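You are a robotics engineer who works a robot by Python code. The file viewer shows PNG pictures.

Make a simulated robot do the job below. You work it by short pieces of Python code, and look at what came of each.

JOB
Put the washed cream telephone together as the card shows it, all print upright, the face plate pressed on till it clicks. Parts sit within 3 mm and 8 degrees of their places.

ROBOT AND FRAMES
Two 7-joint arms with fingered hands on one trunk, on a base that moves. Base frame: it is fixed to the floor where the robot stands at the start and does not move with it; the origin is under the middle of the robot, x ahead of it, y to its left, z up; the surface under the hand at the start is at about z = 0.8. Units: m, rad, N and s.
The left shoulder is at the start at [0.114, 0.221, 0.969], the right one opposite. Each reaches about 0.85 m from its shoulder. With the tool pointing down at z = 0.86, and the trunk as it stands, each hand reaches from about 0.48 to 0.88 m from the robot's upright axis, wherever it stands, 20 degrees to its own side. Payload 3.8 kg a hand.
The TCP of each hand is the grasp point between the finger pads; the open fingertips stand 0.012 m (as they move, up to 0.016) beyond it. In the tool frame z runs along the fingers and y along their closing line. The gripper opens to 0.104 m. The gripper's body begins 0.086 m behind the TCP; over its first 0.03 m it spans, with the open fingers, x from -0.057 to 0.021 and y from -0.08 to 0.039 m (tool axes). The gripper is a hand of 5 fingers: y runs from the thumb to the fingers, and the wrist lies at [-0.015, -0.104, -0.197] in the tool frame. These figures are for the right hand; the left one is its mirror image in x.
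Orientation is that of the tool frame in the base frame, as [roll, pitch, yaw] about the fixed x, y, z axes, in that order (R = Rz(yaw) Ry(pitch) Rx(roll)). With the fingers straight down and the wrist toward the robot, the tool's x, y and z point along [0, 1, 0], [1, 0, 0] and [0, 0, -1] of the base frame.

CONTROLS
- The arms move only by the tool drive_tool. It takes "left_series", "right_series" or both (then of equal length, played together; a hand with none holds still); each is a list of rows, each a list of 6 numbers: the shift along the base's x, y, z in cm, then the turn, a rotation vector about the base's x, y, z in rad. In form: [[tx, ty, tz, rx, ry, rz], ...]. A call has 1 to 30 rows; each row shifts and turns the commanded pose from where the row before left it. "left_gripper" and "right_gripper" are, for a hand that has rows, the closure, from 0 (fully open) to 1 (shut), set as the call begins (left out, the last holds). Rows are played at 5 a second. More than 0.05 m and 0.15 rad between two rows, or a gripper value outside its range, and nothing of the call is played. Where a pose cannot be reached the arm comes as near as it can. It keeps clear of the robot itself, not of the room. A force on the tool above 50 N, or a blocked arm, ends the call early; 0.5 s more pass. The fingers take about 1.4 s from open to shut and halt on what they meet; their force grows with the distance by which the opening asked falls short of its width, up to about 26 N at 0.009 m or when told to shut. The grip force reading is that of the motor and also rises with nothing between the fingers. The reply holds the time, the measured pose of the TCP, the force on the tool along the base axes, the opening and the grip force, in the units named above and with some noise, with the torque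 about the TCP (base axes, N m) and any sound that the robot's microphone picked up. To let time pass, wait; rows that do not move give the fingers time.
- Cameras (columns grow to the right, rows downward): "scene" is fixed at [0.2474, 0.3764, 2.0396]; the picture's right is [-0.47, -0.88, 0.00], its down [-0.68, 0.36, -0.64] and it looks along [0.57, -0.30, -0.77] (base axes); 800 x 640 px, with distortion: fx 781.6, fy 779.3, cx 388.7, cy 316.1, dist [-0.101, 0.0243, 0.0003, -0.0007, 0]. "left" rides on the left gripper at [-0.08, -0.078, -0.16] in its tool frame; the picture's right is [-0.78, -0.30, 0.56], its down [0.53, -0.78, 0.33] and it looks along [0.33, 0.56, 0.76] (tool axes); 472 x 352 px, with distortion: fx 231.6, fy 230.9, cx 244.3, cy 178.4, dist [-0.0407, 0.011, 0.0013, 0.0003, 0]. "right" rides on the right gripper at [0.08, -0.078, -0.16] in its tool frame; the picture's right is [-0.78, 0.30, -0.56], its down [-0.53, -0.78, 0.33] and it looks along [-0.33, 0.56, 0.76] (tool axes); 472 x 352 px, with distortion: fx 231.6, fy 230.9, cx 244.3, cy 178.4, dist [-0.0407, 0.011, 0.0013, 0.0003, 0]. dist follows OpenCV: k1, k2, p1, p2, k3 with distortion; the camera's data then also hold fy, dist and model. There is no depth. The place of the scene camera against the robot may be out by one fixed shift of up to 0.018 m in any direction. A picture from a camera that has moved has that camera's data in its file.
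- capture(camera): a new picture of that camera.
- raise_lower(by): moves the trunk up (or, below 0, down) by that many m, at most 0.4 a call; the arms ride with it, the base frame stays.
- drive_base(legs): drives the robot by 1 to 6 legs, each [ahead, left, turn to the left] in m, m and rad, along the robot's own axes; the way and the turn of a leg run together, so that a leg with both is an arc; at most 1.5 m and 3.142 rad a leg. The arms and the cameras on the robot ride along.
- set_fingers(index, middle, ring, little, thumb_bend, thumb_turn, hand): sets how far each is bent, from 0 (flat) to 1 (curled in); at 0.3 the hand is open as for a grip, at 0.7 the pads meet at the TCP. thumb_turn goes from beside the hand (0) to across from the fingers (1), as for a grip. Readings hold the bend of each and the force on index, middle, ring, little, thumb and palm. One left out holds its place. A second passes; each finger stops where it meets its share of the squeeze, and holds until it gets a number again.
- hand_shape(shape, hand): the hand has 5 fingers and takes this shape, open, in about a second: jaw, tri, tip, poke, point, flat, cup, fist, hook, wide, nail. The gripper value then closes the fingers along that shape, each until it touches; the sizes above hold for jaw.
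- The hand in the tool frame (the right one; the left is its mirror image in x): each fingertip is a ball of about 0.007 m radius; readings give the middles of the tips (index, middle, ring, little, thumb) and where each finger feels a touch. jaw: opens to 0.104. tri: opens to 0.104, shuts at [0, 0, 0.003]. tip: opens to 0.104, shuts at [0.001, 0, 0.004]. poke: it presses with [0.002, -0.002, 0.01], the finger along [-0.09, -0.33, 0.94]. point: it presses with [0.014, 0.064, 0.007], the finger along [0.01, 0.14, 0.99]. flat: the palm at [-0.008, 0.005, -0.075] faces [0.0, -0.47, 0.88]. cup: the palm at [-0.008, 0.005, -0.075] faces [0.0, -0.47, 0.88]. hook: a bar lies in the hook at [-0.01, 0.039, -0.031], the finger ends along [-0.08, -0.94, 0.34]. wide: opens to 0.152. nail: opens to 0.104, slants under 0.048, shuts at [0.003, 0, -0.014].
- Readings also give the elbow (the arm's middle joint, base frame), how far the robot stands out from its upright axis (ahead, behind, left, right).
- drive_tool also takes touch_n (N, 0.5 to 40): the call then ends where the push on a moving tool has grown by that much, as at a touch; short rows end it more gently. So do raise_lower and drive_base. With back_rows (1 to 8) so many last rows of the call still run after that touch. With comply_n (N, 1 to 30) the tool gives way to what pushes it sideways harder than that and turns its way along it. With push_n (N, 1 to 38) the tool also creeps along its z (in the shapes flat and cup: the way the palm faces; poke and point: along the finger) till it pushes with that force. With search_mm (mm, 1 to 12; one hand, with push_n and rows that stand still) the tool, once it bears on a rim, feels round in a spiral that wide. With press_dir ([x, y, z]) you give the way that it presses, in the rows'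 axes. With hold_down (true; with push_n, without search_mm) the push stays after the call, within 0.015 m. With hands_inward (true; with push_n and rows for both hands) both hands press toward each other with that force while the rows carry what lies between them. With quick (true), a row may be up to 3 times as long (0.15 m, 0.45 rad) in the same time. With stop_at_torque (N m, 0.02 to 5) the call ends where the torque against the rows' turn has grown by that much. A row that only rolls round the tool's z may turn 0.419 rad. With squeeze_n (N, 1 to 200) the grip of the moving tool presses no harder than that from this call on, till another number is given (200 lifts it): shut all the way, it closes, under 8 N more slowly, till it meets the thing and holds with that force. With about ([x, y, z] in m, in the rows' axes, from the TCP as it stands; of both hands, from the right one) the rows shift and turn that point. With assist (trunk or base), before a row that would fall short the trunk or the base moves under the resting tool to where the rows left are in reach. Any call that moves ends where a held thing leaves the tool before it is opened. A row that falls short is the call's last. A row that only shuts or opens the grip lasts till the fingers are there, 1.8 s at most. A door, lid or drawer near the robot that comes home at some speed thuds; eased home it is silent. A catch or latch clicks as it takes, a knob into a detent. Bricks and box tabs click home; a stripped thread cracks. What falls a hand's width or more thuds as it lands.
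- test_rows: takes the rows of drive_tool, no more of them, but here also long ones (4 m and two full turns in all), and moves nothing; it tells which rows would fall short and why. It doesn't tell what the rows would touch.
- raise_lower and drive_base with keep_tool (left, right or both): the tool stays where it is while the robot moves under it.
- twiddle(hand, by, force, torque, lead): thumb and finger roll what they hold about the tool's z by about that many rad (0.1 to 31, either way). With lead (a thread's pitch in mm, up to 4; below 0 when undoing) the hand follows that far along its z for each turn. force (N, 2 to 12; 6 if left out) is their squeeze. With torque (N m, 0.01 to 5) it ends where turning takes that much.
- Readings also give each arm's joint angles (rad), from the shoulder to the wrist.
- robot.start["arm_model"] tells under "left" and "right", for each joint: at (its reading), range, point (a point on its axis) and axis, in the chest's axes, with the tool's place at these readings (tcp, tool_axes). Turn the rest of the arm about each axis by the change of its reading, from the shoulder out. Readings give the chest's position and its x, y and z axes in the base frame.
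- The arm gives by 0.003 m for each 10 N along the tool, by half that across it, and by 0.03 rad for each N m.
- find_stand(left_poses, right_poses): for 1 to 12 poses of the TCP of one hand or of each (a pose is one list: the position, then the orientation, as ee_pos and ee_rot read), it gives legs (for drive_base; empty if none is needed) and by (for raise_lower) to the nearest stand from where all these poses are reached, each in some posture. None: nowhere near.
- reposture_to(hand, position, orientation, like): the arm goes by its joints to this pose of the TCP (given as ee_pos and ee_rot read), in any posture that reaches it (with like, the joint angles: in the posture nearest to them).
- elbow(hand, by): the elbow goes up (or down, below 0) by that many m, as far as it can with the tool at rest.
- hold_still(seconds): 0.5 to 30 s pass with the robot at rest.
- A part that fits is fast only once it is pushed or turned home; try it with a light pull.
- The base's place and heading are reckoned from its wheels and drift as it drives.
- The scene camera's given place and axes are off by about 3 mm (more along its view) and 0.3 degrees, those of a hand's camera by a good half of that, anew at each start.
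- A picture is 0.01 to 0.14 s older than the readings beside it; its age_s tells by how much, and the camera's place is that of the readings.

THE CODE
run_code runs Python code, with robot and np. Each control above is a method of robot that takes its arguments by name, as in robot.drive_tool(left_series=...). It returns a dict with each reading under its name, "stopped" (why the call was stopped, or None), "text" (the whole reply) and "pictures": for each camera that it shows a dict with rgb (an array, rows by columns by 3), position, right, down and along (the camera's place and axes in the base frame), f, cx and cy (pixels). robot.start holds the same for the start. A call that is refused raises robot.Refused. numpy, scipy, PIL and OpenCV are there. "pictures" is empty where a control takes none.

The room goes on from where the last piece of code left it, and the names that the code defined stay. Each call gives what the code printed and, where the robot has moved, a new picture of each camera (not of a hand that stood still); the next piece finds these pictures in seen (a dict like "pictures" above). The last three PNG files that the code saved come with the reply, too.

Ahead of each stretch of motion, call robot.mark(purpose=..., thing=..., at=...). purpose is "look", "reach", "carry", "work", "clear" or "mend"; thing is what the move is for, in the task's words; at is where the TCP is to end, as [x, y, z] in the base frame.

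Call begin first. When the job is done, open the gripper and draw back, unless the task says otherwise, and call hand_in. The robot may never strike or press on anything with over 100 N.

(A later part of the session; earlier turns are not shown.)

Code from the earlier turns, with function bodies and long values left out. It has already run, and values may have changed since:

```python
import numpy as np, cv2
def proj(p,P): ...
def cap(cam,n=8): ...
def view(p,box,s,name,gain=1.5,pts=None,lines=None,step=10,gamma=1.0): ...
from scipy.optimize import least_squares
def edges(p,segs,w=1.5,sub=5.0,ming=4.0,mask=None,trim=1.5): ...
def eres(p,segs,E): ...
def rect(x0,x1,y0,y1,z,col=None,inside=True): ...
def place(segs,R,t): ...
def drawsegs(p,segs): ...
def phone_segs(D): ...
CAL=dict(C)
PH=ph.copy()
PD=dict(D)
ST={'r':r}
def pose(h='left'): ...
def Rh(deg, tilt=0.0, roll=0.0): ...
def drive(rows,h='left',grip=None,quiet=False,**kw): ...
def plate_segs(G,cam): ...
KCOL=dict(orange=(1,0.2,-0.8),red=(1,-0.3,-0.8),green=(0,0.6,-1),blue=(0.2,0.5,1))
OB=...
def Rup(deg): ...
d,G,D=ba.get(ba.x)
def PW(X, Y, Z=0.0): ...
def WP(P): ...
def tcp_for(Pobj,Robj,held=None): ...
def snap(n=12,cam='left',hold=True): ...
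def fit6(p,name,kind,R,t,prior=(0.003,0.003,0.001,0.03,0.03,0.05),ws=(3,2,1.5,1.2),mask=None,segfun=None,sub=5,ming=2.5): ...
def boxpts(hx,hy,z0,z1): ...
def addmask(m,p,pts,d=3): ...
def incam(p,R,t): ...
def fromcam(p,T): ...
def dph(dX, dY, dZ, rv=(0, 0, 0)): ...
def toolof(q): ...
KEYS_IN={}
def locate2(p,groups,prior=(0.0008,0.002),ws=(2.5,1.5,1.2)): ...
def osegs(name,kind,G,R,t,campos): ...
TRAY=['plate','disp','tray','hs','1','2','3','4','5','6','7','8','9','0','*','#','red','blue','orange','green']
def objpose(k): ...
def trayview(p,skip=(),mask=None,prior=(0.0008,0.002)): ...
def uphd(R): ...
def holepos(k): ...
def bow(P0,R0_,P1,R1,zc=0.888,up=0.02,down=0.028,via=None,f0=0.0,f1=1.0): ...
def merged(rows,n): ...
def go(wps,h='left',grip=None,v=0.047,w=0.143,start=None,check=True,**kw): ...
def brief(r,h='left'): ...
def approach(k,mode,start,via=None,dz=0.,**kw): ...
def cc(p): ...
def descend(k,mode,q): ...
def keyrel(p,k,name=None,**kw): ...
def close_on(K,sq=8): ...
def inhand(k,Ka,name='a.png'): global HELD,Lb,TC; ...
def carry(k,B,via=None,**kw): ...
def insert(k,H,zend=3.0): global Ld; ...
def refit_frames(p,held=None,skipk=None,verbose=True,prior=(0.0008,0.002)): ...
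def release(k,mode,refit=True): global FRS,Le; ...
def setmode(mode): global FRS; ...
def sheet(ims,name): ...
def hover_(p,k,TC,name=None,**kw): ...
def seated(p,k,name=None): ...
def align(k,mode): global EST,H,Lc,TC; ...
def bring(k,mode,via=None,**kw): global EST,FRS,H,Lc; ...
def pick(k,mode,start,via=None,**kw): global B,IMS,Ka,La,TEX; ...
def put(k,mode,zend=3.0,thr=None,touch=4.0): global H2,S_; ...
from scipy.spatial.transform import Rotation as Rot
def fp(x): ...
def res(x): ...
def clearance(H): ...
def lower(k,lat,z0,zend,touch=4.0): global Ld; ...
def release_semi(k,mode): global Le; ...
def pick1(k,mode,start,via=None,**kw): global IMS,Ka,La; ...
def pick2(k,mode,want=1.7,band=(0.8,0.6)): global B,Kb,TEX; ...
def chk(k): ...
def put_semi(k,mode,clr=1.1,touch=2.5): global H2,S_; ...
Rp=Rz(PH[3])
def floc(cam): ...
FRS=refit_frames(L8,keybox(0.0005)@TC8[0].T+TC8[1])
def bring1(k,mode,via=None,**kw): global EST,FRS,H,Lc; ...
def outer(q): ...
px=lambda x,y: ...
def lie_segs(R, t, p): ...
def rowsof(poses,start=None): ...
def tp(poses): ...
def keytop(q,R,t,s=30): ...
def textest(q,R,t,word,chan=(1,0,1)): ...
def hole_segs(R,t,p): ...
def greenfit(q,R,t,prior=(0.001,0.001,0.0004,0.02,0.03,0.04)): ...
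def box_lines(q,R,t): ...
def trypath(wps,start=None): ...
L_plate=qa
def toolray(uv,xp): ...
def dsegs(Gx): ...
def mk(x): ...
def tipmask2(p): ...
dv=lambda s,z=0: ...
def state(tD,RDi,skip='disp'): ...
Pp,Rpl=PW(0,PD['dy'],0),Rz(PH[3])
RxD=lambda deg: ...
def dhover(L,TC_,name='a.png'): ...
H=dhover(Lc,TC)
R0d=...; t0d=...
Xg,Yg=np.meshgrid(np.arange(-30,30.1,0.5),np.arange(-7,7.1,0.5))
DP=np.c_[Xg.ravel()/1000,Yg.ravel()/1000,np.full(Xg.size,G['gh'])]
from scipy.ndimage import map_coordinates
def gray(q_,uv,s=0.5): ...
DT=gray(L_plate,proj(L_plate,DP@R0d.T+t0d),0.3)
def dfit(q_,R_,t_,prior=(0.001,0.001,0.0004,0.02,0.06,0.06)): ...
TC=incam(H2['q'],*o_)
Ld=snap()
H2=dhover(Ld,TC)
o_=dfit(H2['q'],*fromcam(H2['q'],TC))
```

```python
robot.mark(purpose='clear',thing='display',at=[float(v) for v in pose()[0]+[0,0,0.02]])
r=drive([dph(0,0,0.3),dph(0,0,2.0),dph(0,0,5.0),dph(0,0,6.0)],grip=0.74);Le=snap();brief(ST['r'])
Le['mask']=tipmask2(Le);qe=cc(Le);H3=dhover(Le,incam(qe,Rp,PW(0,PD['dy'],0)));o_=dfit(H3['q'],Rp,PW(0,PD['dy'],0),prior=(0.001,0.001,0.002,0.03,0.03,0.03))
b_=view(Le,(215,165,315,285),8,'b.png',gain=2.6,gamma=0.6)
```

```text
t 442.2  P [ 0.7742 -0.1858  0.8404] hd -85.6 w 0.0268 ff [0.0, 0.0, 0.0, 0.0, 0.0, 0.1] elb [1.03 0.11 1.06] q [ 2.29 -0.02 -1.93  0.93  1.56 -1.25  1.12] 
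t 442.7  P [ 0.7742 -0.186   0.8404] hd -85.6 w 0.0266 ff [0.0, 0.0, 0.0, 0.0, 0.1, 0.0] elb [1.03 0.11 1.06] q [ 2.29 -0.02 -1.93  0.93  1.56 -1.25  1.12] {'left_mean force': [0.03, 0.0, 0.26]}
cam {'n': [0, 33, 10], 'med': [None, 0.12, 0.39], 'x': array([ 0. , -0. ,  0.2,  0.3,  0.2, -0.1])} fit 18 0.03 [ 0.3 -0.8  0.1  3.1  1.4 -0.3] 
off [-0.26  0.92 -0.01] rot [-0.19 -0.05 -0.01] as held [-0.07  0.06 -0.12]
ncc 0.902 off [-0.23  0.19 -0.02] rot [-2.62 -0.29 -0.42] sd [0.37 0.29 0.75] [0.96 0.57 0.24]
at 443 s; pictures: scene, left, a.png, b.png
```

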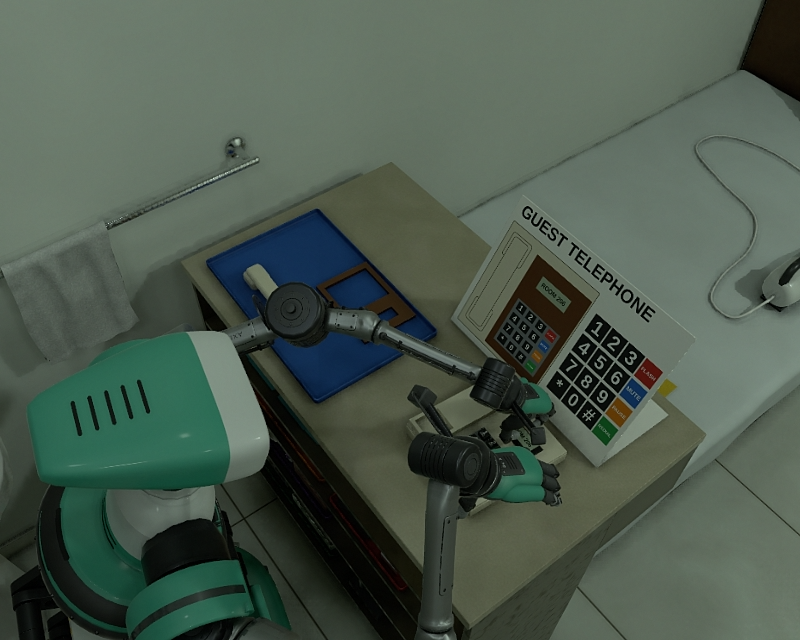

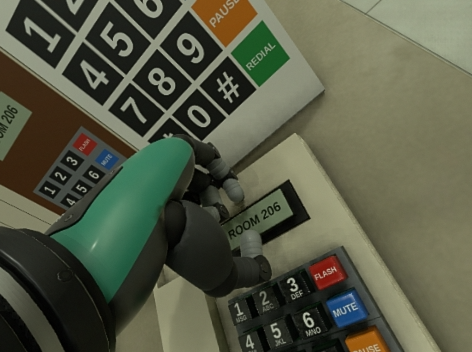

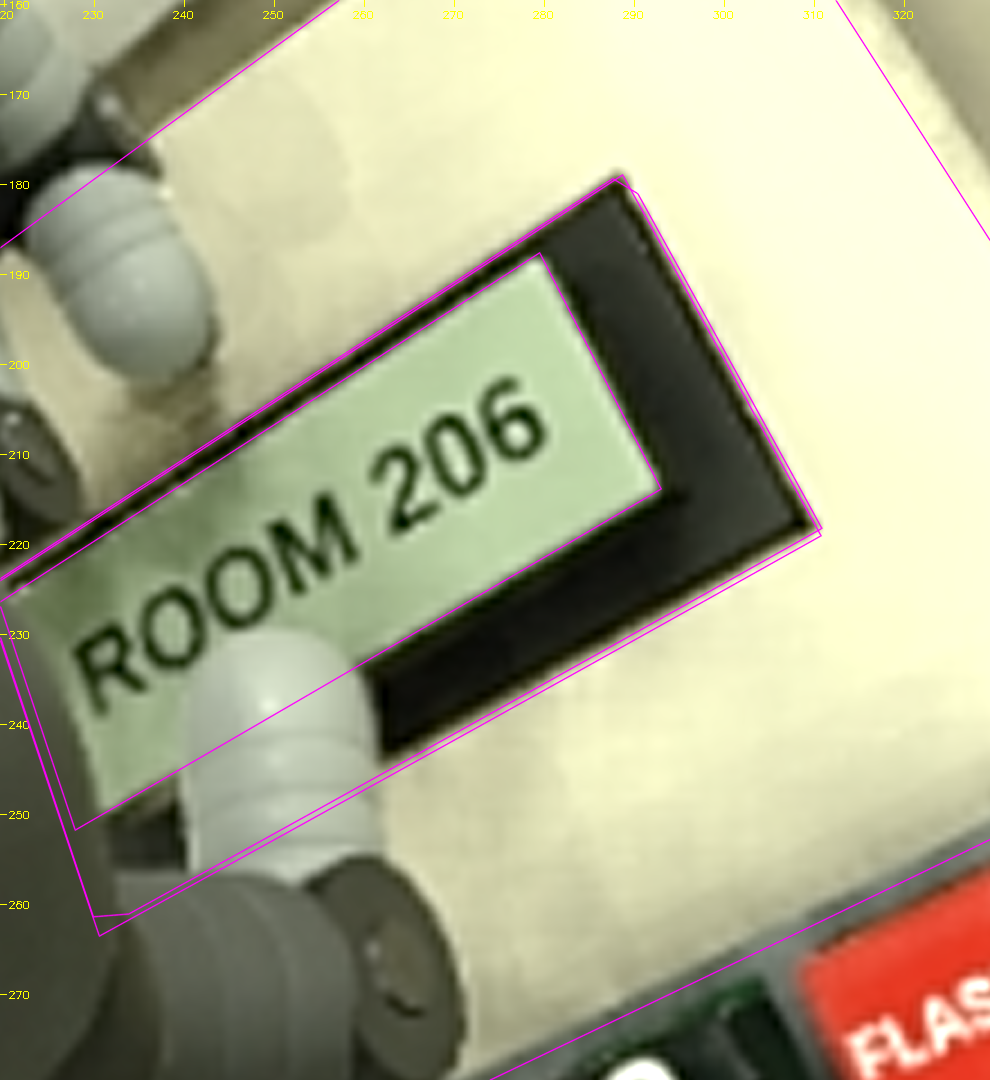

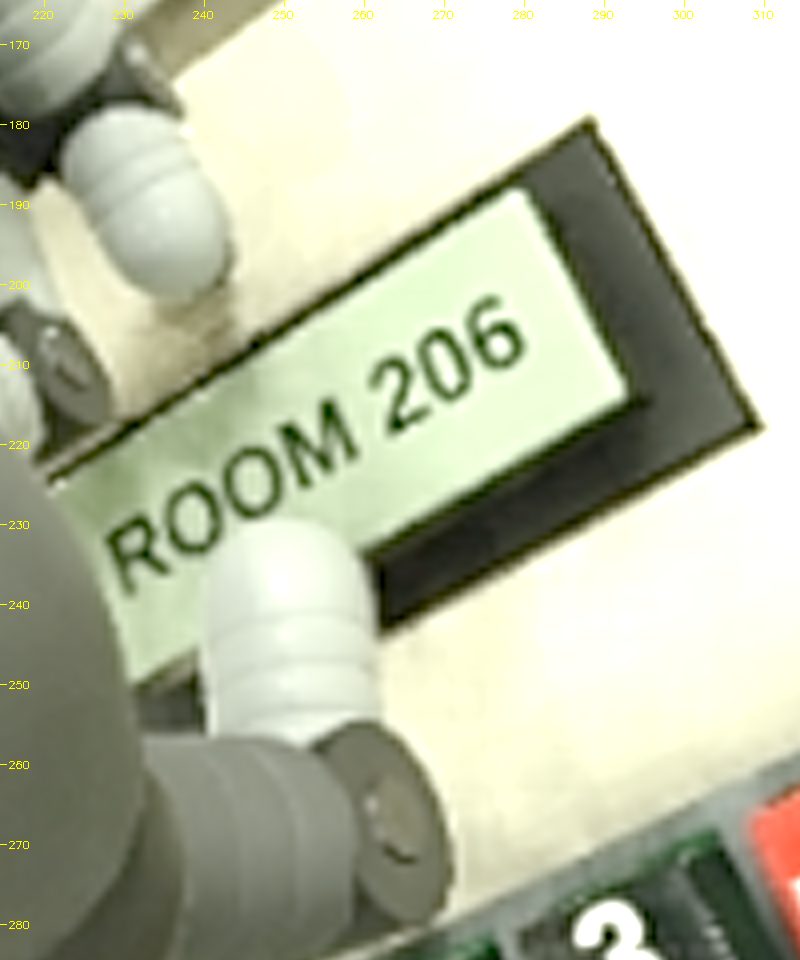

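```python
RP0,tP0=objpose('plate');yb=(G['wb']+G['vy']-G['vb'])/2;print(yb,G['vy']-G['vb']-G['wb'])
Rg=Rh(OB['plate'][3]-360,0.0);MID=np.array([-0.0024,-0.0015,0])
Pg=tP0+RP0@[0,yb-0.001,0]-Rg@MID;Pg[2]=G['zf']-0.007
robot.mark(purpose='reach',thing='face plate',at=[float(v) for v in Pg])
st=toolof(H3['q'])
r=go(bow(*st,Pg+[0,0,0.018],Rg,zc=0.872,up=0.015,down=0.015),start=st,grip=0.655)
La=snap(n=20);brief(ST['r']);La['mask']=tipmask2(La);qa=trayview(La,skip=[],prior=(0.0006,0.0015));P_,R_=toolof(qa);tips=np.array(La['tips']);print(qa['inf'],tips[[0,4]])
RP,tP,inf=fit6(qa,'plate','plate',RP0,tP0,prior=(0.002,0.002,0.0002,0.002,0.002,0.03));print(tP,uphd(RP),inf['n'],inf['med'],P_)
print('balls in plate frame',((tips[[0,4]]@R_.T+P_-tP)@RP*1000).round(1))
a_=view(qa,(170,110,400,352),5,'a.png',gain=2.5,lines=drawsegs(qa,osegs('plate','plate',G,RP,tP,qa['position'])),gamma=0.8)
```

```text
0.06095005191284929 0.03109666271897657
t 446.4  P [ 1.1784 -0.0926  0.8159] hd -172.3 w 0.0348 ff [0.0, 0.0, 0.0, 0.1, 0.0, 0.0] elb [1.33 0.23 0.99] q [ 2.18  1.2  -1.74  1.37  2.25 -1.39 -1.23] 
t 446.9  P [ 1.177  -0.0931  0.8144] hd -172.2 w 0.0348 ff [0.0, 0.1, 0.1, 0.0, 0.0, 0.0] elb [1.33 0.23 0.99] q [ 2.18  1.2  -1.74  1.37  2.25 -1.38 -1.23] {'left_mean force': [-0.36, -0.01, 0.07]}
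{'n': [70, 0, 14], 'med': [0.19, None, 0.72], 'x': array([ 0.5, -0.9, -0.6, -0.2, -1.2, -1.3])} [[-0.0022  0.0261 -0.0131]
 [-0.0016 -0.0255 -0.0149]]
[ 1.2377 -0.0839  0.8042] -172.36782754373328 147 0.18 [ 1.1762 -0.0918  0.8156]
balls in plate frame [[ 2.5 88.  24.6]
 [ 2.  36.4 26.1]]
at 447 s; pictures: scene, left, a.png
```

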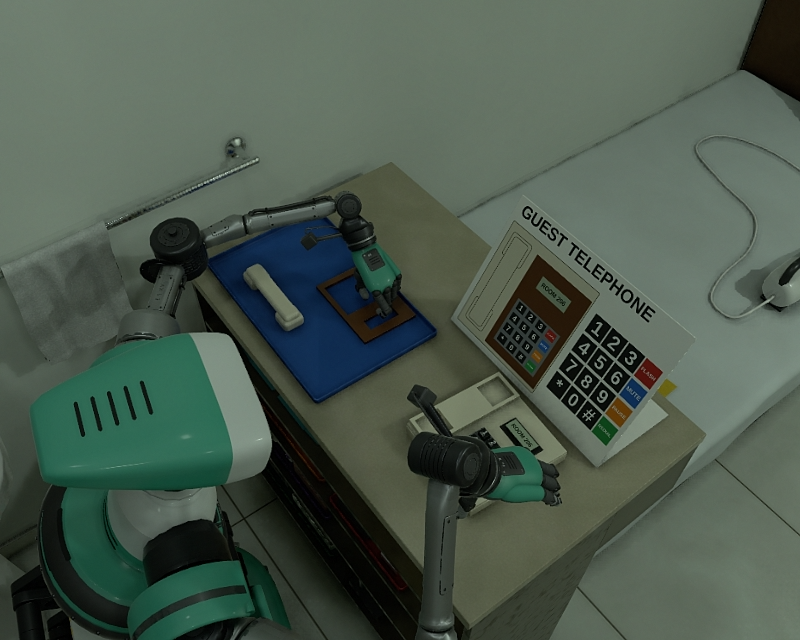

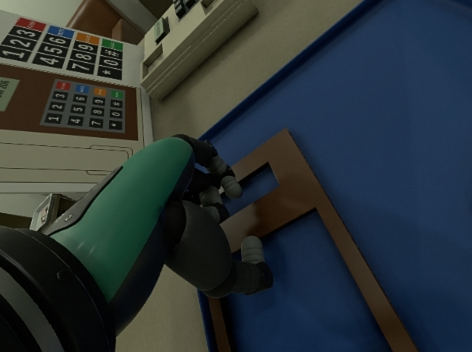

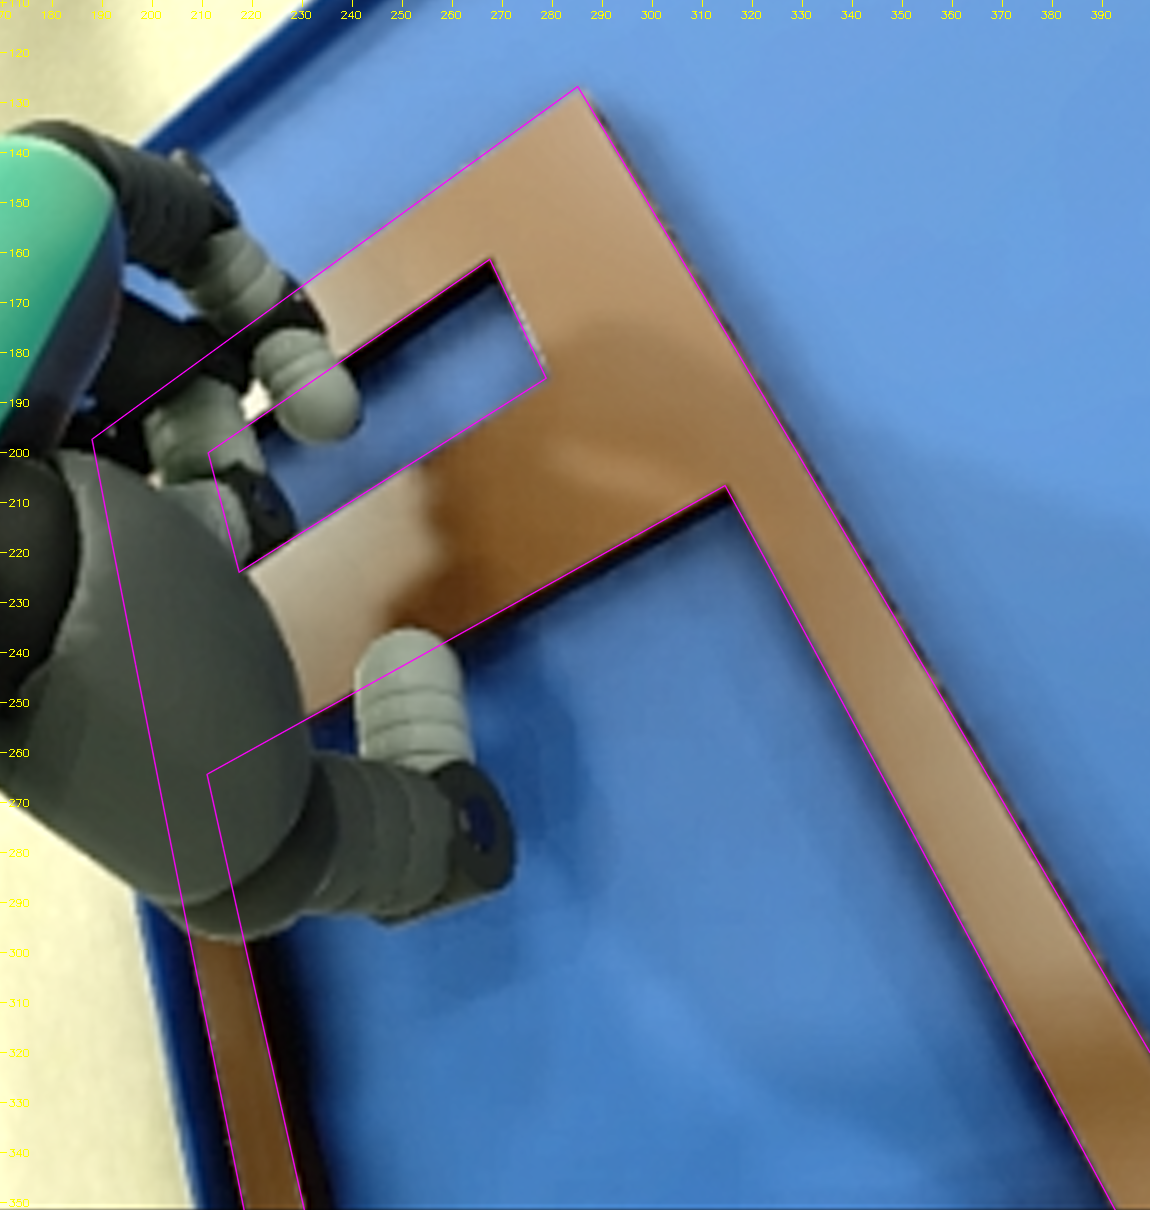

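```python
def dpl(dx,dy,dz,rv=(0,0,0)): return [float(v) for v in np.r_[RP@np.array([dx,dy,dz])/10,RP@np.radians(rv)]]
def pstate(RP_,tP_,name='a.png',prior=(0.002,0.002,0.0004,0.004,0.004,0.03)):
    L=snap();brief(ST['r']);L['mask']=tipmask2(L);q_=trayview(L,skip=[],prior=(0.0006,0.0015));P_,R_=toolof(q_);tips=np.array(L['tips'])
    R2_,t2_,inf=fit6(q_,'plate','plate',RP_,tP_,prior=prior);print(t2_,uphd(R2_),inf['n'],inf['med'],'tool',P_)
    print(tips[[0,4]],'balls',((tips[[0,4]]@R_.T+P_-t2_)@R2_*1000).round(1))
    for t_ in ST['r'].get('left_touch') or []:
        if t_: print('touch',((R_@np.array(t_)+P_-t2_)@R2_*1000).round(1))
    view(q_,(190,120,340,300),6,name,gain=2.5,lines=drawsegs(q_,osegs('plate','plate',G,R2_,t2_,q_['position'])),gamma=0.8)
    return L,q_,R2_,t2_
rows=[dpl(-1.2,-1.0,-3,(1.3,0,0)),dpl(-1.0,-1.0,-4,(1.2,0,0)),dpl(0,0,-3),dpl(0,0,-2)]+[dpl(0,0,-1.0)]*8
r=drive(rows,touch_n=2.5)
Lb,qb,RP,tP=pstate(RP,tP)
```

```text
t 449.8 STOP stopped in row 12 (left hand): the force on the tool changed by as much as was asked; the  P [ 1.1794 -0.0947  0.7983] hd -172.1 w 0.0351 ff [0.0, 0.1, 0.1, 0.1, 1.3, 0.0] elb [1.34 0.23 0.98] q [ 2.13  1.2  -1.73  1.35  2.28 -1.35 -1.28] {'left_touch': [None, None, None, None, [0.0002, -0.0269, -0.0074]]}
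t 450.3  P [ 1.1794 -0.0947  0.7983] hd -172.1 w 0.0351 ff [0.0, 0.0, 0.1, 0.0, 1.4, 0.1] elb [1.34 0.23 0.98] q [ 2.13  1.2  -1.73  1.35  2.28 -1.35 -1.28] {'left_mean force': [0.45, 0.15, 0.96], 'left_touch': [None, None, None, None, [0.0011, -0.0274, -0.0068]]}
[ 1.2375 -0.0841  0.8038] -172.38328934007902 154 0.14 tool [ 1.1789 -0.0939  0.7983]
[[-0.0022  0.0261 -0.0131]
 [-0.0016 -0.0255 -0.0149]] balls [[ 0.1 85.   8.3]
 [-0.3 33.4  8.2]]
touch [-3.  31.8  0. ]
at 450 s; pictures: scene, left, a.png
```

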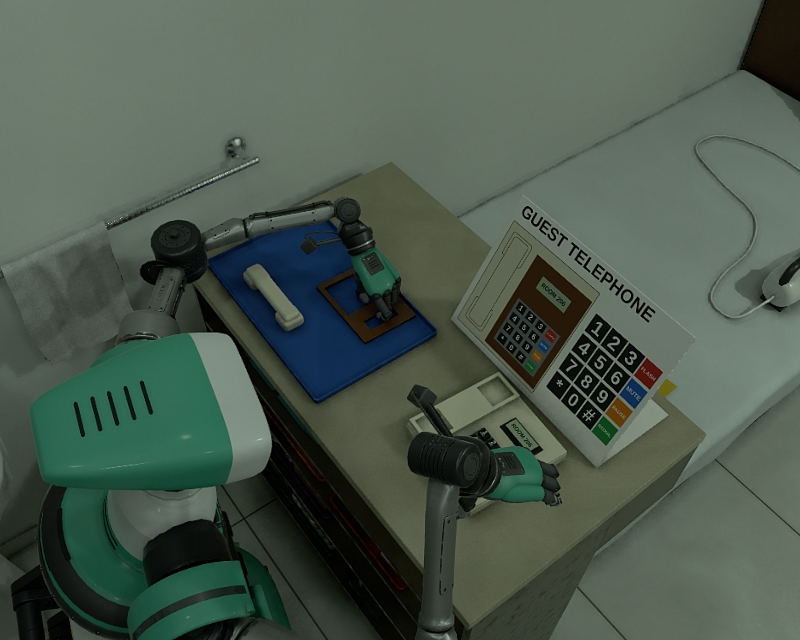

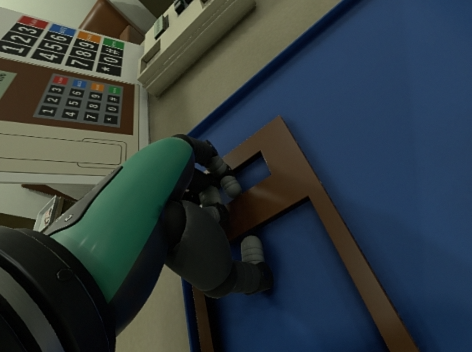

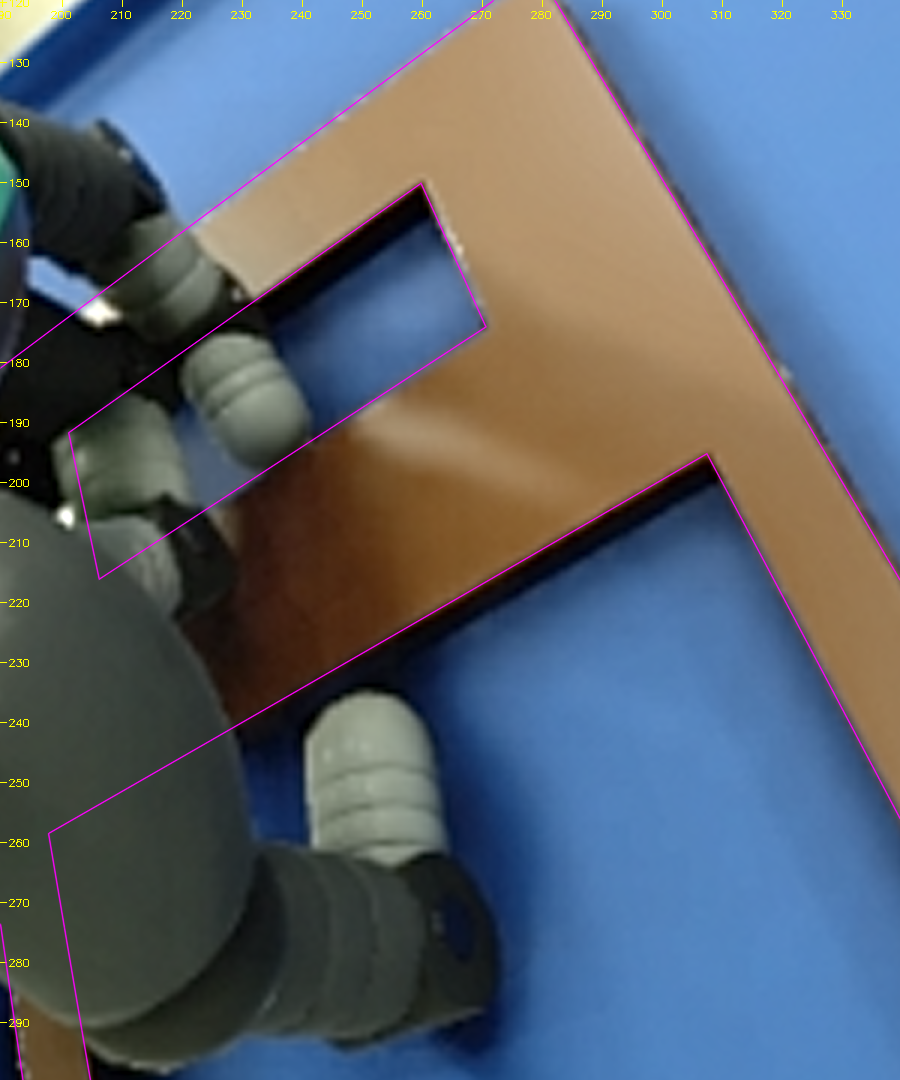

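```python
r=drive([dpl(0,1.0,0),[0]*6,[0]*6],grip=1.0,squeeze_n=8,push_n=3)
Lb,qb,RP,tP=pstate(RP,tP)
P_,R_=toolof(qb);HELD=(R_.T@(tP-P_),R_.T@RP);TC=incam(qb,RP,tP)
ff=ST['r']['left_finger forces']
if ff[0]>4 and ff[4]>4:
    robot.mark(purpose='carry',thing='face plate',at=[float(v) for v in PW(0,61,26)])
    r=drive([dpl(0,0,2.0),dpl(0,0,3.0),dpl(0,0,2.0)])
    Lc=snap();brief(ST['r']);Lc['mask']=tipmask2(Lc);qc=cc(Lc);R1_,t1_=fromcam(qc,TC)
    R2_,t2_,inf=fit6(qc,'plate','plate',R1_,t1_,prior=(0.001,0.001,0.002,0.04,0.04,0.03),ws=(4,2.5,1.5,1.2));print(inf,t2_,Lc['tips'],np.degrees(Rot.from_matrix(RP.T@R2_).as_rotvec()))
    view(qc,(170,100,420,352),4,'b.png',gain=2.5,lines=drawsegs(qc,osegs('plate','plate',G,R2_,t2_,qc['position'])),gamma=0.8)
```

```text
t 451.4  P [ 1.1786 -0.0957  0.7983] hd -172.1 w 0.0276 ff [7.3, 0.0, 0.1, 0.0, 8.3, 0.0] elb [1.34 0.23 0.98] q [ 2.13  1.2  -1.73  1.35  2.28 -1.35 -1.28] {'left_mean force': [0.08, 0.27, 0.99], 'left_touch': [[-0.001, 0.0155, -0.0117], None, None, None, [-0.0005, -0.0161, -0.0095]]}
t 451.9  P [ 1.1786 -0.0959  0.7985] hd -172.1 w 0.0265 ff [8.2, 0.0, 0.0, 0.0, 9.1, 0.0] elb [1.34 0.23 0.98] q [ 2.13  1.2  -1.73  1.35  2.28 -1.35 -1.28] {'left_mean force': [0.82, 0.17, 2.36], 'left_touch': [[-0.0011, 0.0151, -0.0124], None, None, None, [-0.0009, -0.016, -0.0106]]}
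[ 1.2373 -0.0843  0.8035] -172.48816968293258 150 0.15 tool [ 1.1765 -0.0947  0.7983]
[[-0.0027  0.0197 -0.0141]
 [-0.0027 -0.022  -0.0148]] balls [[ 0.1 80.8  9.1]
 [ 0.3 39.1  8.4]]
touch [-1.5 76.3  7.2]
touch [-1.5 45.3  4.3]
t 453.2  P [ 1.1797 -0.0967  0.8048] hd -172.1 w 0.0263 ff [7.9, 0.0, 0.0, 0.1, 7.8, 0.0] elb [1.33 0.23 0.99] q [ 2.13  1.2  -1.72  1.34  2.28 -1.37 -1.27] {'left_touch': [[-0.0015, 0.0146, -0.0116], None, None, None, [0.0, -0.0155, -0.0107]]}
t 453.7  P [ 1.1798 -0.0971  0.8052] hd -172.1 w 0.0263 ff [7.8, 0.1, 0.0, 0.0, 7.9, 0.0] elb [1.33 0.23 0.99] q [ 2.13  1.2  -1.72  1.34  2.28 -1.37 -1.27] {'left_mean force': [0.02, 0.16, -0.19], 'left_touch': [[-0.0008, 0.0152, -0.0123], None, None, None, [0.0005, -0.0154, -0.0108]]}
{'n': 148, 'med': 0.19, 'x': array([-0.0005, -0.0006, -0.0019, -0.026 ,  0.0124, -0.0034]), 'sd': array([0.0002, 0.0001, 0.0003, 0.0039, 0.0021, 0.0006])} [ 1.2397 -0.0863  0.8091] [[-0.0031, 0.0195, -0.0143], [0.0093, -0.0019, -0.059], [0.0248, -0.0038, -0.0661], [0.0367, -0.0049, -0.0711], [-0.0027, -0.022, -0.0148]] [ 0.9239  1.3848 -0.1776]
at 454 s; pictures: scene, left, a.png, b.png
```

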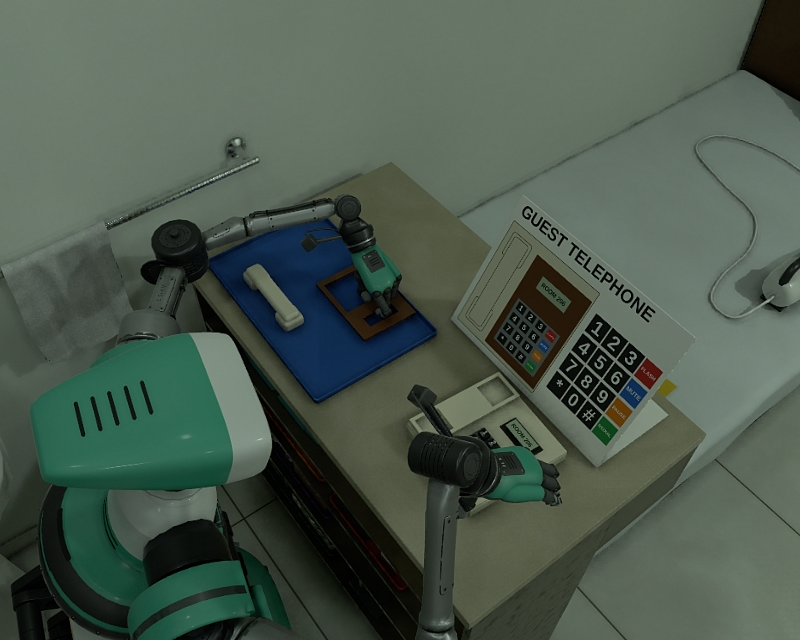

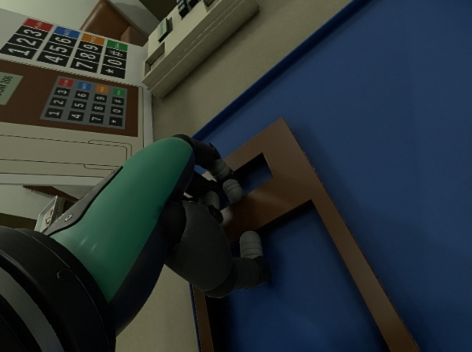

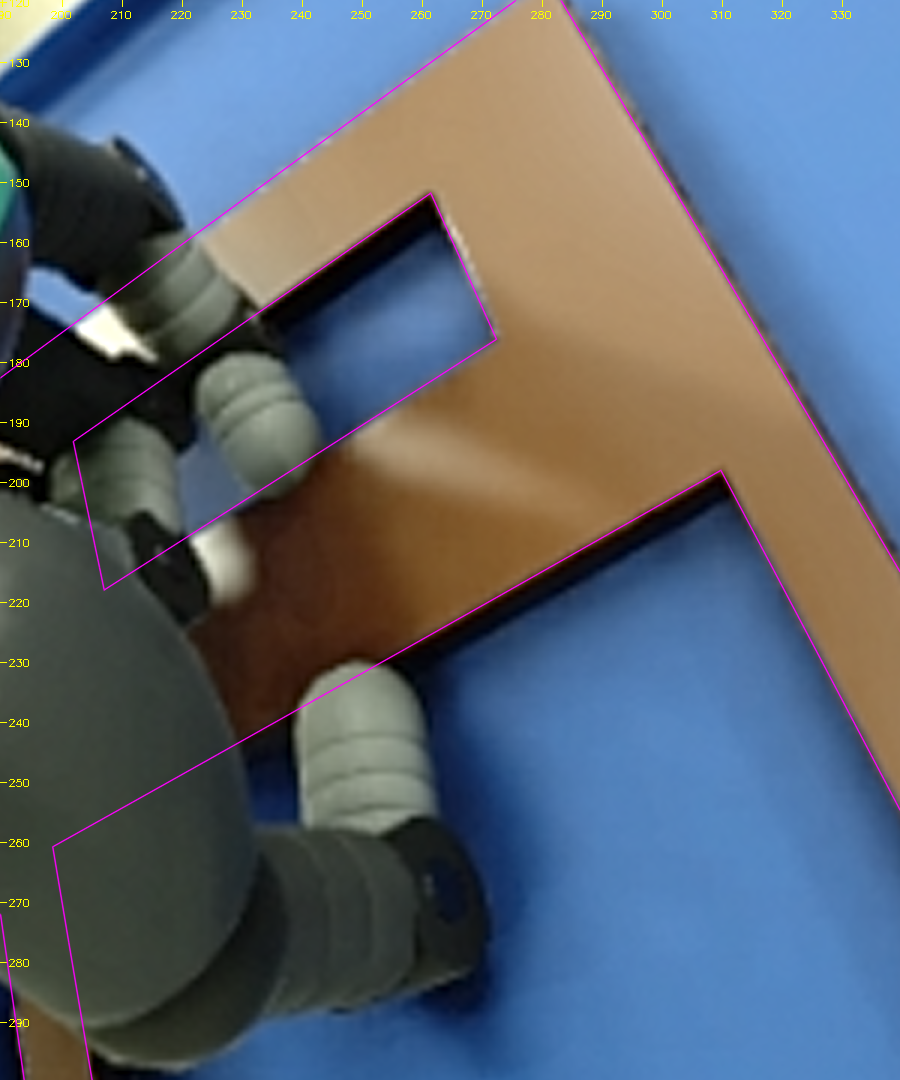

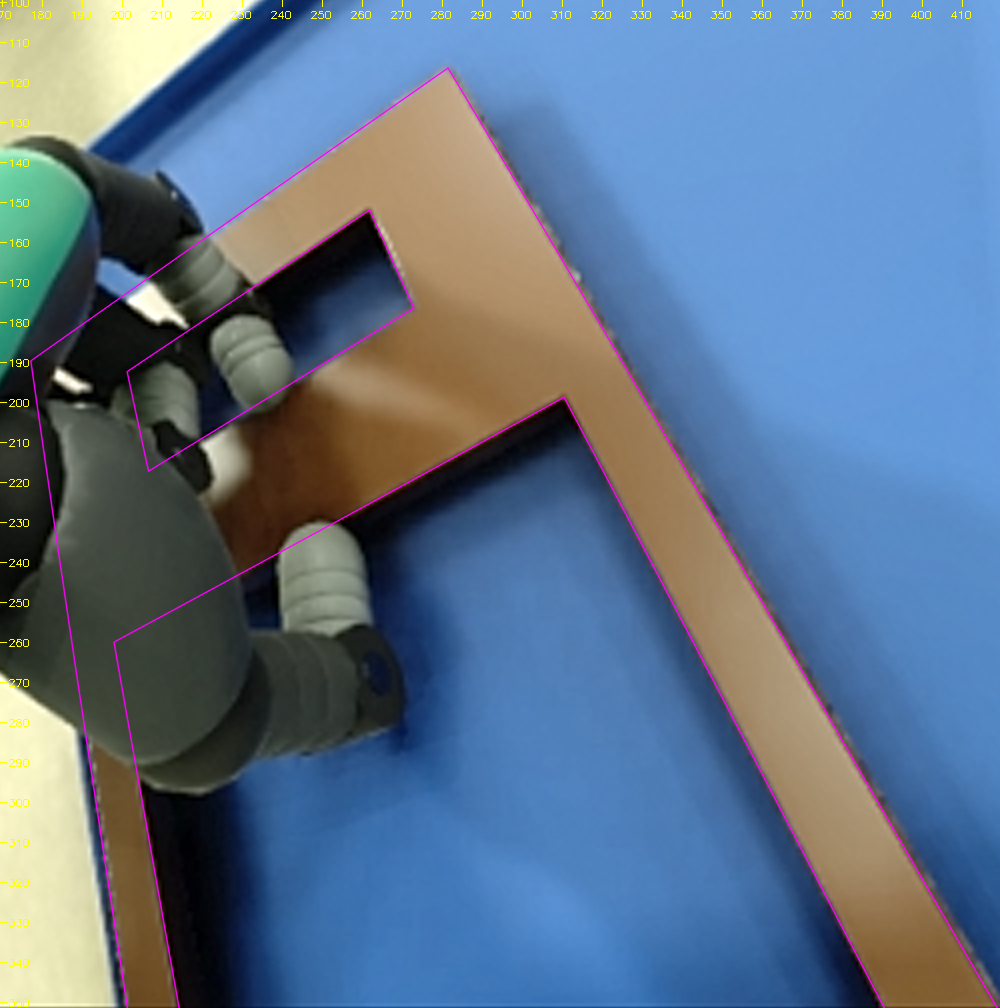

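```python
TC=incam(qc,R2_,t2_)
ST['r']=robot.hold_still(seconds=1.5);Lc=snap(hold=False);brief(ST['r']);Lc['mask']=tipmask2(Lc);qc=cc(Lc);R1_,t1_=fromcam(qc,TC)
R2_,t2_,inf=fit6(qc,'plate','plate',R1_,t1_,prior=(0.001,0.001,0.002,0.04,0.04,0.03),ws=(2.5,1.5,1.2));print(inf,t2_,np.degrees(Rot.from_matrix(RP.T@R2_).as_rotvec()))
P_,R_=toolof(qc);HELD=(R_.T@(t2_-P_),R_.T@R2_);TC=incam(qc,R2_,t2_);tips=np.array(Lc['tips']);print('balls',((tips[[0,4]]@R_.T+P_-t2_)@R2_*1000).round(1))
def plate_target(al,dY,zf_):
    """tilt al (front down); front outer bottom edge at Y=p0+dY, height zf_ (mm)"""
    Ro=Rp@RxD(al);return PW(0,G['p0']*1000+dY,zf_)-Ro@np.array([0,G['p0'],0]),Ro
for al in (9,10,11):
    Pt,Rt_=tcp_for(*plate_target(al,0.8,6.0));print(al,WP(Pt),[WP(Pt+Rt_@np.array(v)).round(1) for v in ([0,-0.024,-0.0068],[0,-0.033,-0.0095],[0,-0.044,-0.009])])
Pt,Rt_=tcp_for(*plate_target(10,-1.0,20.0));W=bow(*pose(),Pt,Rt_,zc=0.895,up=0.035,down=0.02);print(trypath(W))
low=[]
for P1_,R1_ in W:
    Ro=R1_@HELD[1];to=P1_+R1_@HELD[0];c=boxpts(G['pa'],1,0,0.0075);c[:,1]=np.where(c[:,1]>0,G['p1'],G['p0']);c=c@Ro.T+to;low.append(np.r_[P1_,c[:,2].min(),c[:,1].min(),max(WP(v)[1]-(178+0.0736*WP(v)[0]) for v in c)])
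print(np.array(low)[::10].round(3))
```

```text
t 455.2  P [ 1.1797 -0.0971  0.8051] hd -172.1 w 0.0263 ff [7.9, 0.0, 0.0, 0.0, 7.8, 0.1] elb [1.33 0.23 0.99] q [ 2.13  1.2  -1.72  1.34  2.28 -1.37 -1.27] {'left_mean force': [-0.15, -0.12, -0.51], 'left_touch': [[-0.0004, 0.0154, -0.0114], None, None, None, [-0.0002, -0.0159, -0.0112]]}
{'n': 148, 'med': 0.17, 'x': array([-0.0001, -0.0001, -0.0001, -0.0021,  0.0007, -0.0001]), 'sd': array([0.0002, 0.0001, 0.0003, 0.0039, 0.0022, 0.0006])} [ 1.2396 -0.0863  0.8088] [ 0.9788  1.4927 -0.1862]
balls [[ 0.4 80.2 10. ]
 [ 0.5 38.7  9.8]]
9 [-1.9188 61.0088 20.2087] [array([-1.9, 36.2, 22.7]), array([-1.9, 26.9, 23.8]), array([-1.8, 16.1, 21.4])]
10 [-1.9188 60.7425 22.3022] [array([-1.9, 35.9, 24.4]), array([-1.9, 26.5, 25.3]), array([-1.8, 15.8, 22.7])]
11 [-1.9188 60.4398 24.3907] [array([-1.9, 35.5, 26. ]), array([-1.9, 26.2, 26.8]), array([-1.8, 15.5, 24. ])]
(True, 'every row is in reach', 17)
[[  1.18   -0.097   0.84    0.839  -0.165 -47.466]
 [  1.146  -0.102   0.892   0.89   -0.176 -44.689]
 [  1.112  -0.106   0.895   0.891  -0.186 -38.789]
 [  1.078  -0.111   0.895   0.89   -0.194 -34.094]
 [  1.044  -0.115   0.895   0.889  -0.201 -30.693]
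 [  1.01   -0.12    0.895   0.888  -0.207 -28.652]
 [  0.976  -0.124   0.895   0.886  -0.211 -28.016]
 [  0.942  -0.129   0.895   0.885  -0.213 -28.805]
 [  0.908  -0.133   0.895   0.884  -0.215 -31.018]
 [  0.874  -0.138   0.895   0.883  -0.215 -34.627]
 [  0.84   -0.142   0.895   0.881  -0.214 -39.585]
 [  0.806  -0.147   0.894   0.879  -0.211 -45.818]
 [  0.772  -0.151   0.883   0.866  -0.217 -53.235]]
at 455 s; pictures: scene
```

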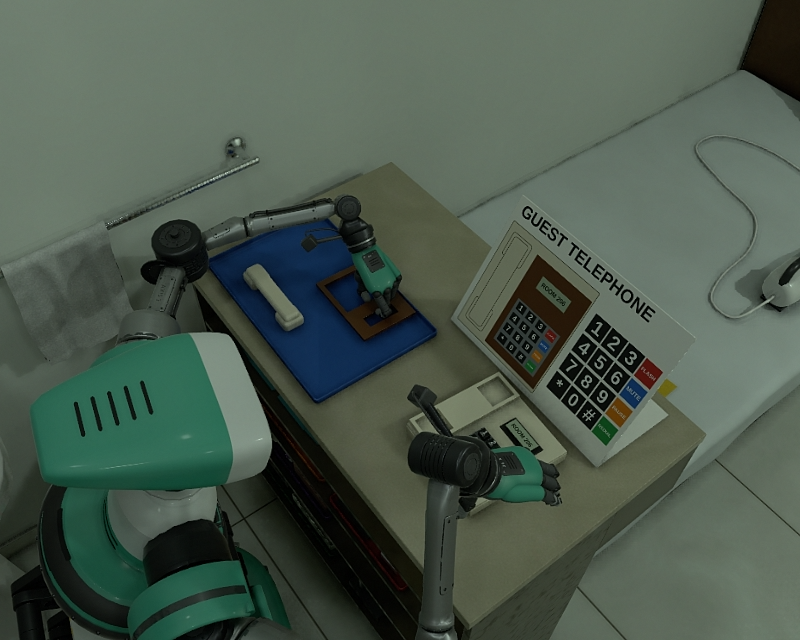

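```python
AL=10.5;Pt,Rt_=tcp_for(*plate_target(AL,0.3,17.5))
r=go(bow(*pose(),Pt,Rt_,zc=0.893,up=0.035,down=0.018),v=0.036,w=0.11)
if 'plate' in TRAY: TRAY.remove('plate')
def plate_mask(m,q_,R_,t_,dil=1):
    h=G['ph']
    for x0,x1,y0,y1 in ((-G['pa'],G['pa'],G['p0'],-G['wb']),(-G['pa'],G['pa'],G['wb'],G['vy']-G['vb']),(-G['pa'],G['pa'],G['vy']+G['vb'],G['p1']),(G['wa'],G['pa'],G['p0'],G['p1']),(-G['pa'],-G['wa'],G['p0'],G['p1']),(G['va'],G['pa'],G['wb'],G['p1']),(-G['pa'],-G['va'],G['wb'],G['p1'])):
        m=addmask(m,q_,np.array([[a_,b_,c_] for a_ in (x0,x1) for b_ in (y0,y1) for c_ in (0,h)])@R_.T+t_,dil)
    return m
def phover(L,TC_,name='a.png'):
    L['mask']=tipmask2(L);q_=cc(L);Ra,ta=fromcam(q_,TC_)
    sf=lambda R_,t_,p_:[(s_[0],s_[1],(s_[2][0],c_)) for s_,c_ in zip(place(plate_segs(G,None),R_,t_),[(0,-1,-1)]*4+[(1,0,-1)]*4+[(1,0.3,0)]*4)]
    Rb_,tb_,inf=fit6(q_,'plate','plate',Ra,ta,prior=(0.001,0.001,0.001,0.02,0.02,0.02),segfun=sf,ws=(2.5,1.5,1.2));TCn=incam(q_,Rb_,tb_)
    m=plate_mask(L['mask'].copy(),q_,Rb_,tb_,2);sg=place(phone_segs(PD),Rp,PH[:3])
    kt=[e for k_ in ('red','blue','orange','green') for e in place(rect(-G['ka']+.0004,G['ka']-.0004,-G['kb']+.0004,G['kb']-.0004,G['kh'],KCOL[k_])[::3],Rp,PW(*holepos(k_)[0]))]
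    q2=locate2(q_,[(sg[8:],m,14,6,0.6),(kt,m,6,4,0.6)],(0.0008,0.002),ws=(2.5,1.5,1.2));Rb_,tb_=fromcam(q2,TCn)
    rv=np.degrees(Rot.from_matrix(Rp.T@Rb_).as_rotvec());W_=lambda x,y:WP(Rb_@np.array([x,y,0])+tb_).round(1)
    print('cam',q2['inf'],'fit',inf['n'],inf['med'],(inf['x']*1000).round(1),'\nrot',rv.round(2),'front inner',W_(-G['wa'],-G['wb']),W_(G['wa'],-G['wb']),'front outer',W_(-G['pa'],G['p0']),W_(G['pa'],G['p0']),'mid',W_(0,0.061))
    ex=[e for Rf,tf in FRS for e in place(rect(-G['fa'],G['fa'],-G['fb'],G['fb'],G['fh']),Rp@Rf,PW(*tf))]
    view(q2,(170,100,440,352),4,name,gain=2.0,lines=drawsegs(q2,sf(Rb_,tb_,q2)+sg[8:]+ex)+[l for k_ in KEYS_IN for l in box_lines(q2,Rp,PW(*holepos(k_)[0]))[:1]],gamma=0.8)
    return dict(q=q2,R=Rb_,t=tb_,rv=rv,TC=TCn)
Lc=snap();brief(ST['r']);H=phover(Lc,TC)
```

```text
t 459.2  P [ 0.7711 -0.1492  0.8605] hd -85.2 w 0.0262 ff [8.2, 0.0, 0.0, 0.1, 8.1, 0.0] elb [1.08 0.12 1.09] q [ 2.4   0.16 -1.91  1.48  1.18 -1.24  1.6 ] {'left_touch': [[-0.002, 0.0158, -0.0124], None, None, None, [-0.0011, -0.0158, -0.0101]]}
t 459.7  P [ 0.7711 -0.1494  0.8604] hd -85.3 w 0.0262 ff [8.1, 0.1, 0.1, 0.0, 8.1, 0.0] elb [1.08 0.12 1.09] q [ 2.4   0.16 -1.91  1.48  1.17 -1.24  1.6 ] {'left_mean force': [0.04, -0.08, -0.63], 'left_touch': [[-0.0017, 0.0155, -0.0132], None, None, None, [-0.0016, -0.0158, -0.0097]]}
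cam {'n': [4, 19], 'med': [0.31, 0.23], 'x': array([ 0.3, -0.4, -0.4,  0. ,  0.4,  0.1])} fit 136 0.22 [-2.5  1.5  2.7 24.9 37.1 13.3] 
rot [ 9.   -2.03  0.51] front inner [-48.3 -50.4  22.1] [ 55.  -49.8  25.8] front outer [-59.3 -64.8  19.5] [ 66.4 -64.   24. ] mid [ 2.1 55.  40.6]
at 460 s; pictures: scene, left, a.png
```

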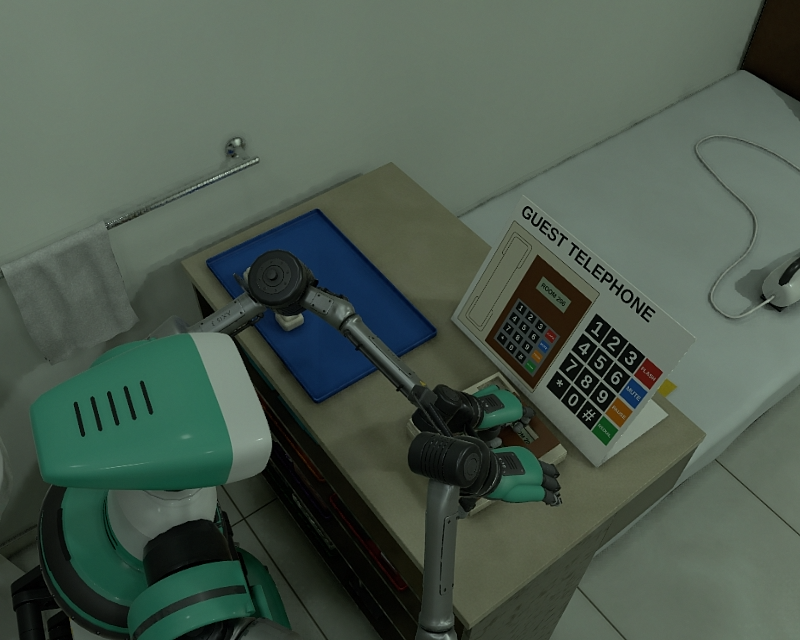

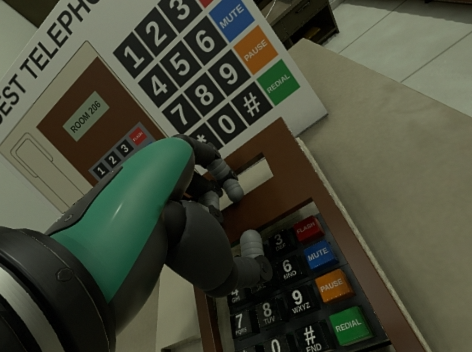

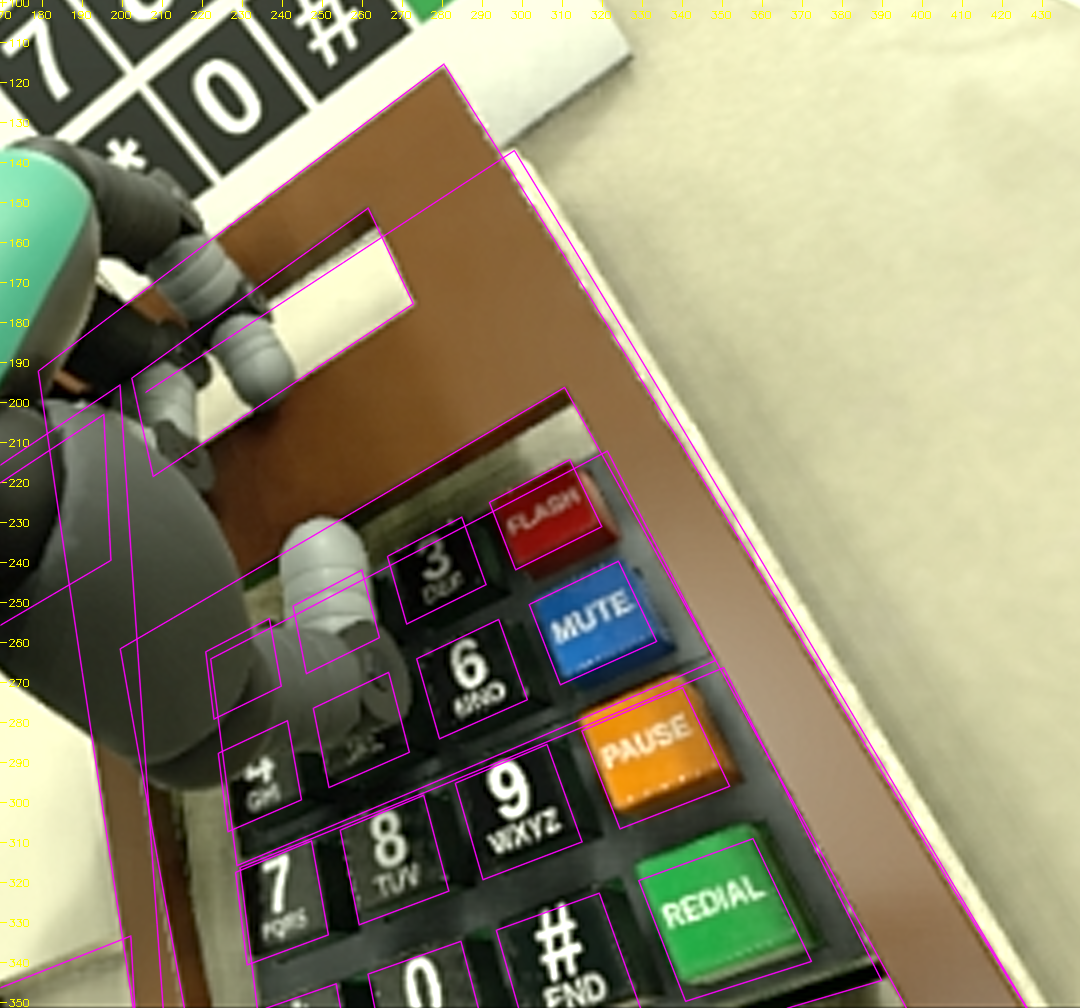

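```python
view(Lc,(255,100,440,352),5,'a.png',gain=2.5,gamma=0.7)
view(Lc,(170,200,330,352),7,'b.png',gain=3.5,gamma=0.7)
pr=cap('right',30);view(pr,(10,70,170,220),7,'c.png',gain=2.0,gamma=0.7)
print(CAL)
```

```text
{'left': array([-0.0002,  0.0009,  0.0015,  0.0035, -0.0013, -0.0007]), 'right': array([-0.0008,  0.0024,  0.0004,  0.0039, -0.0009,  0.0015]), 'scene': array([ 0.0159,  0.006 ,  0.0108, -0.0005,  0.0026,  0.0094])}
at 460 s; pictures: a.png, b.png, c.png
```

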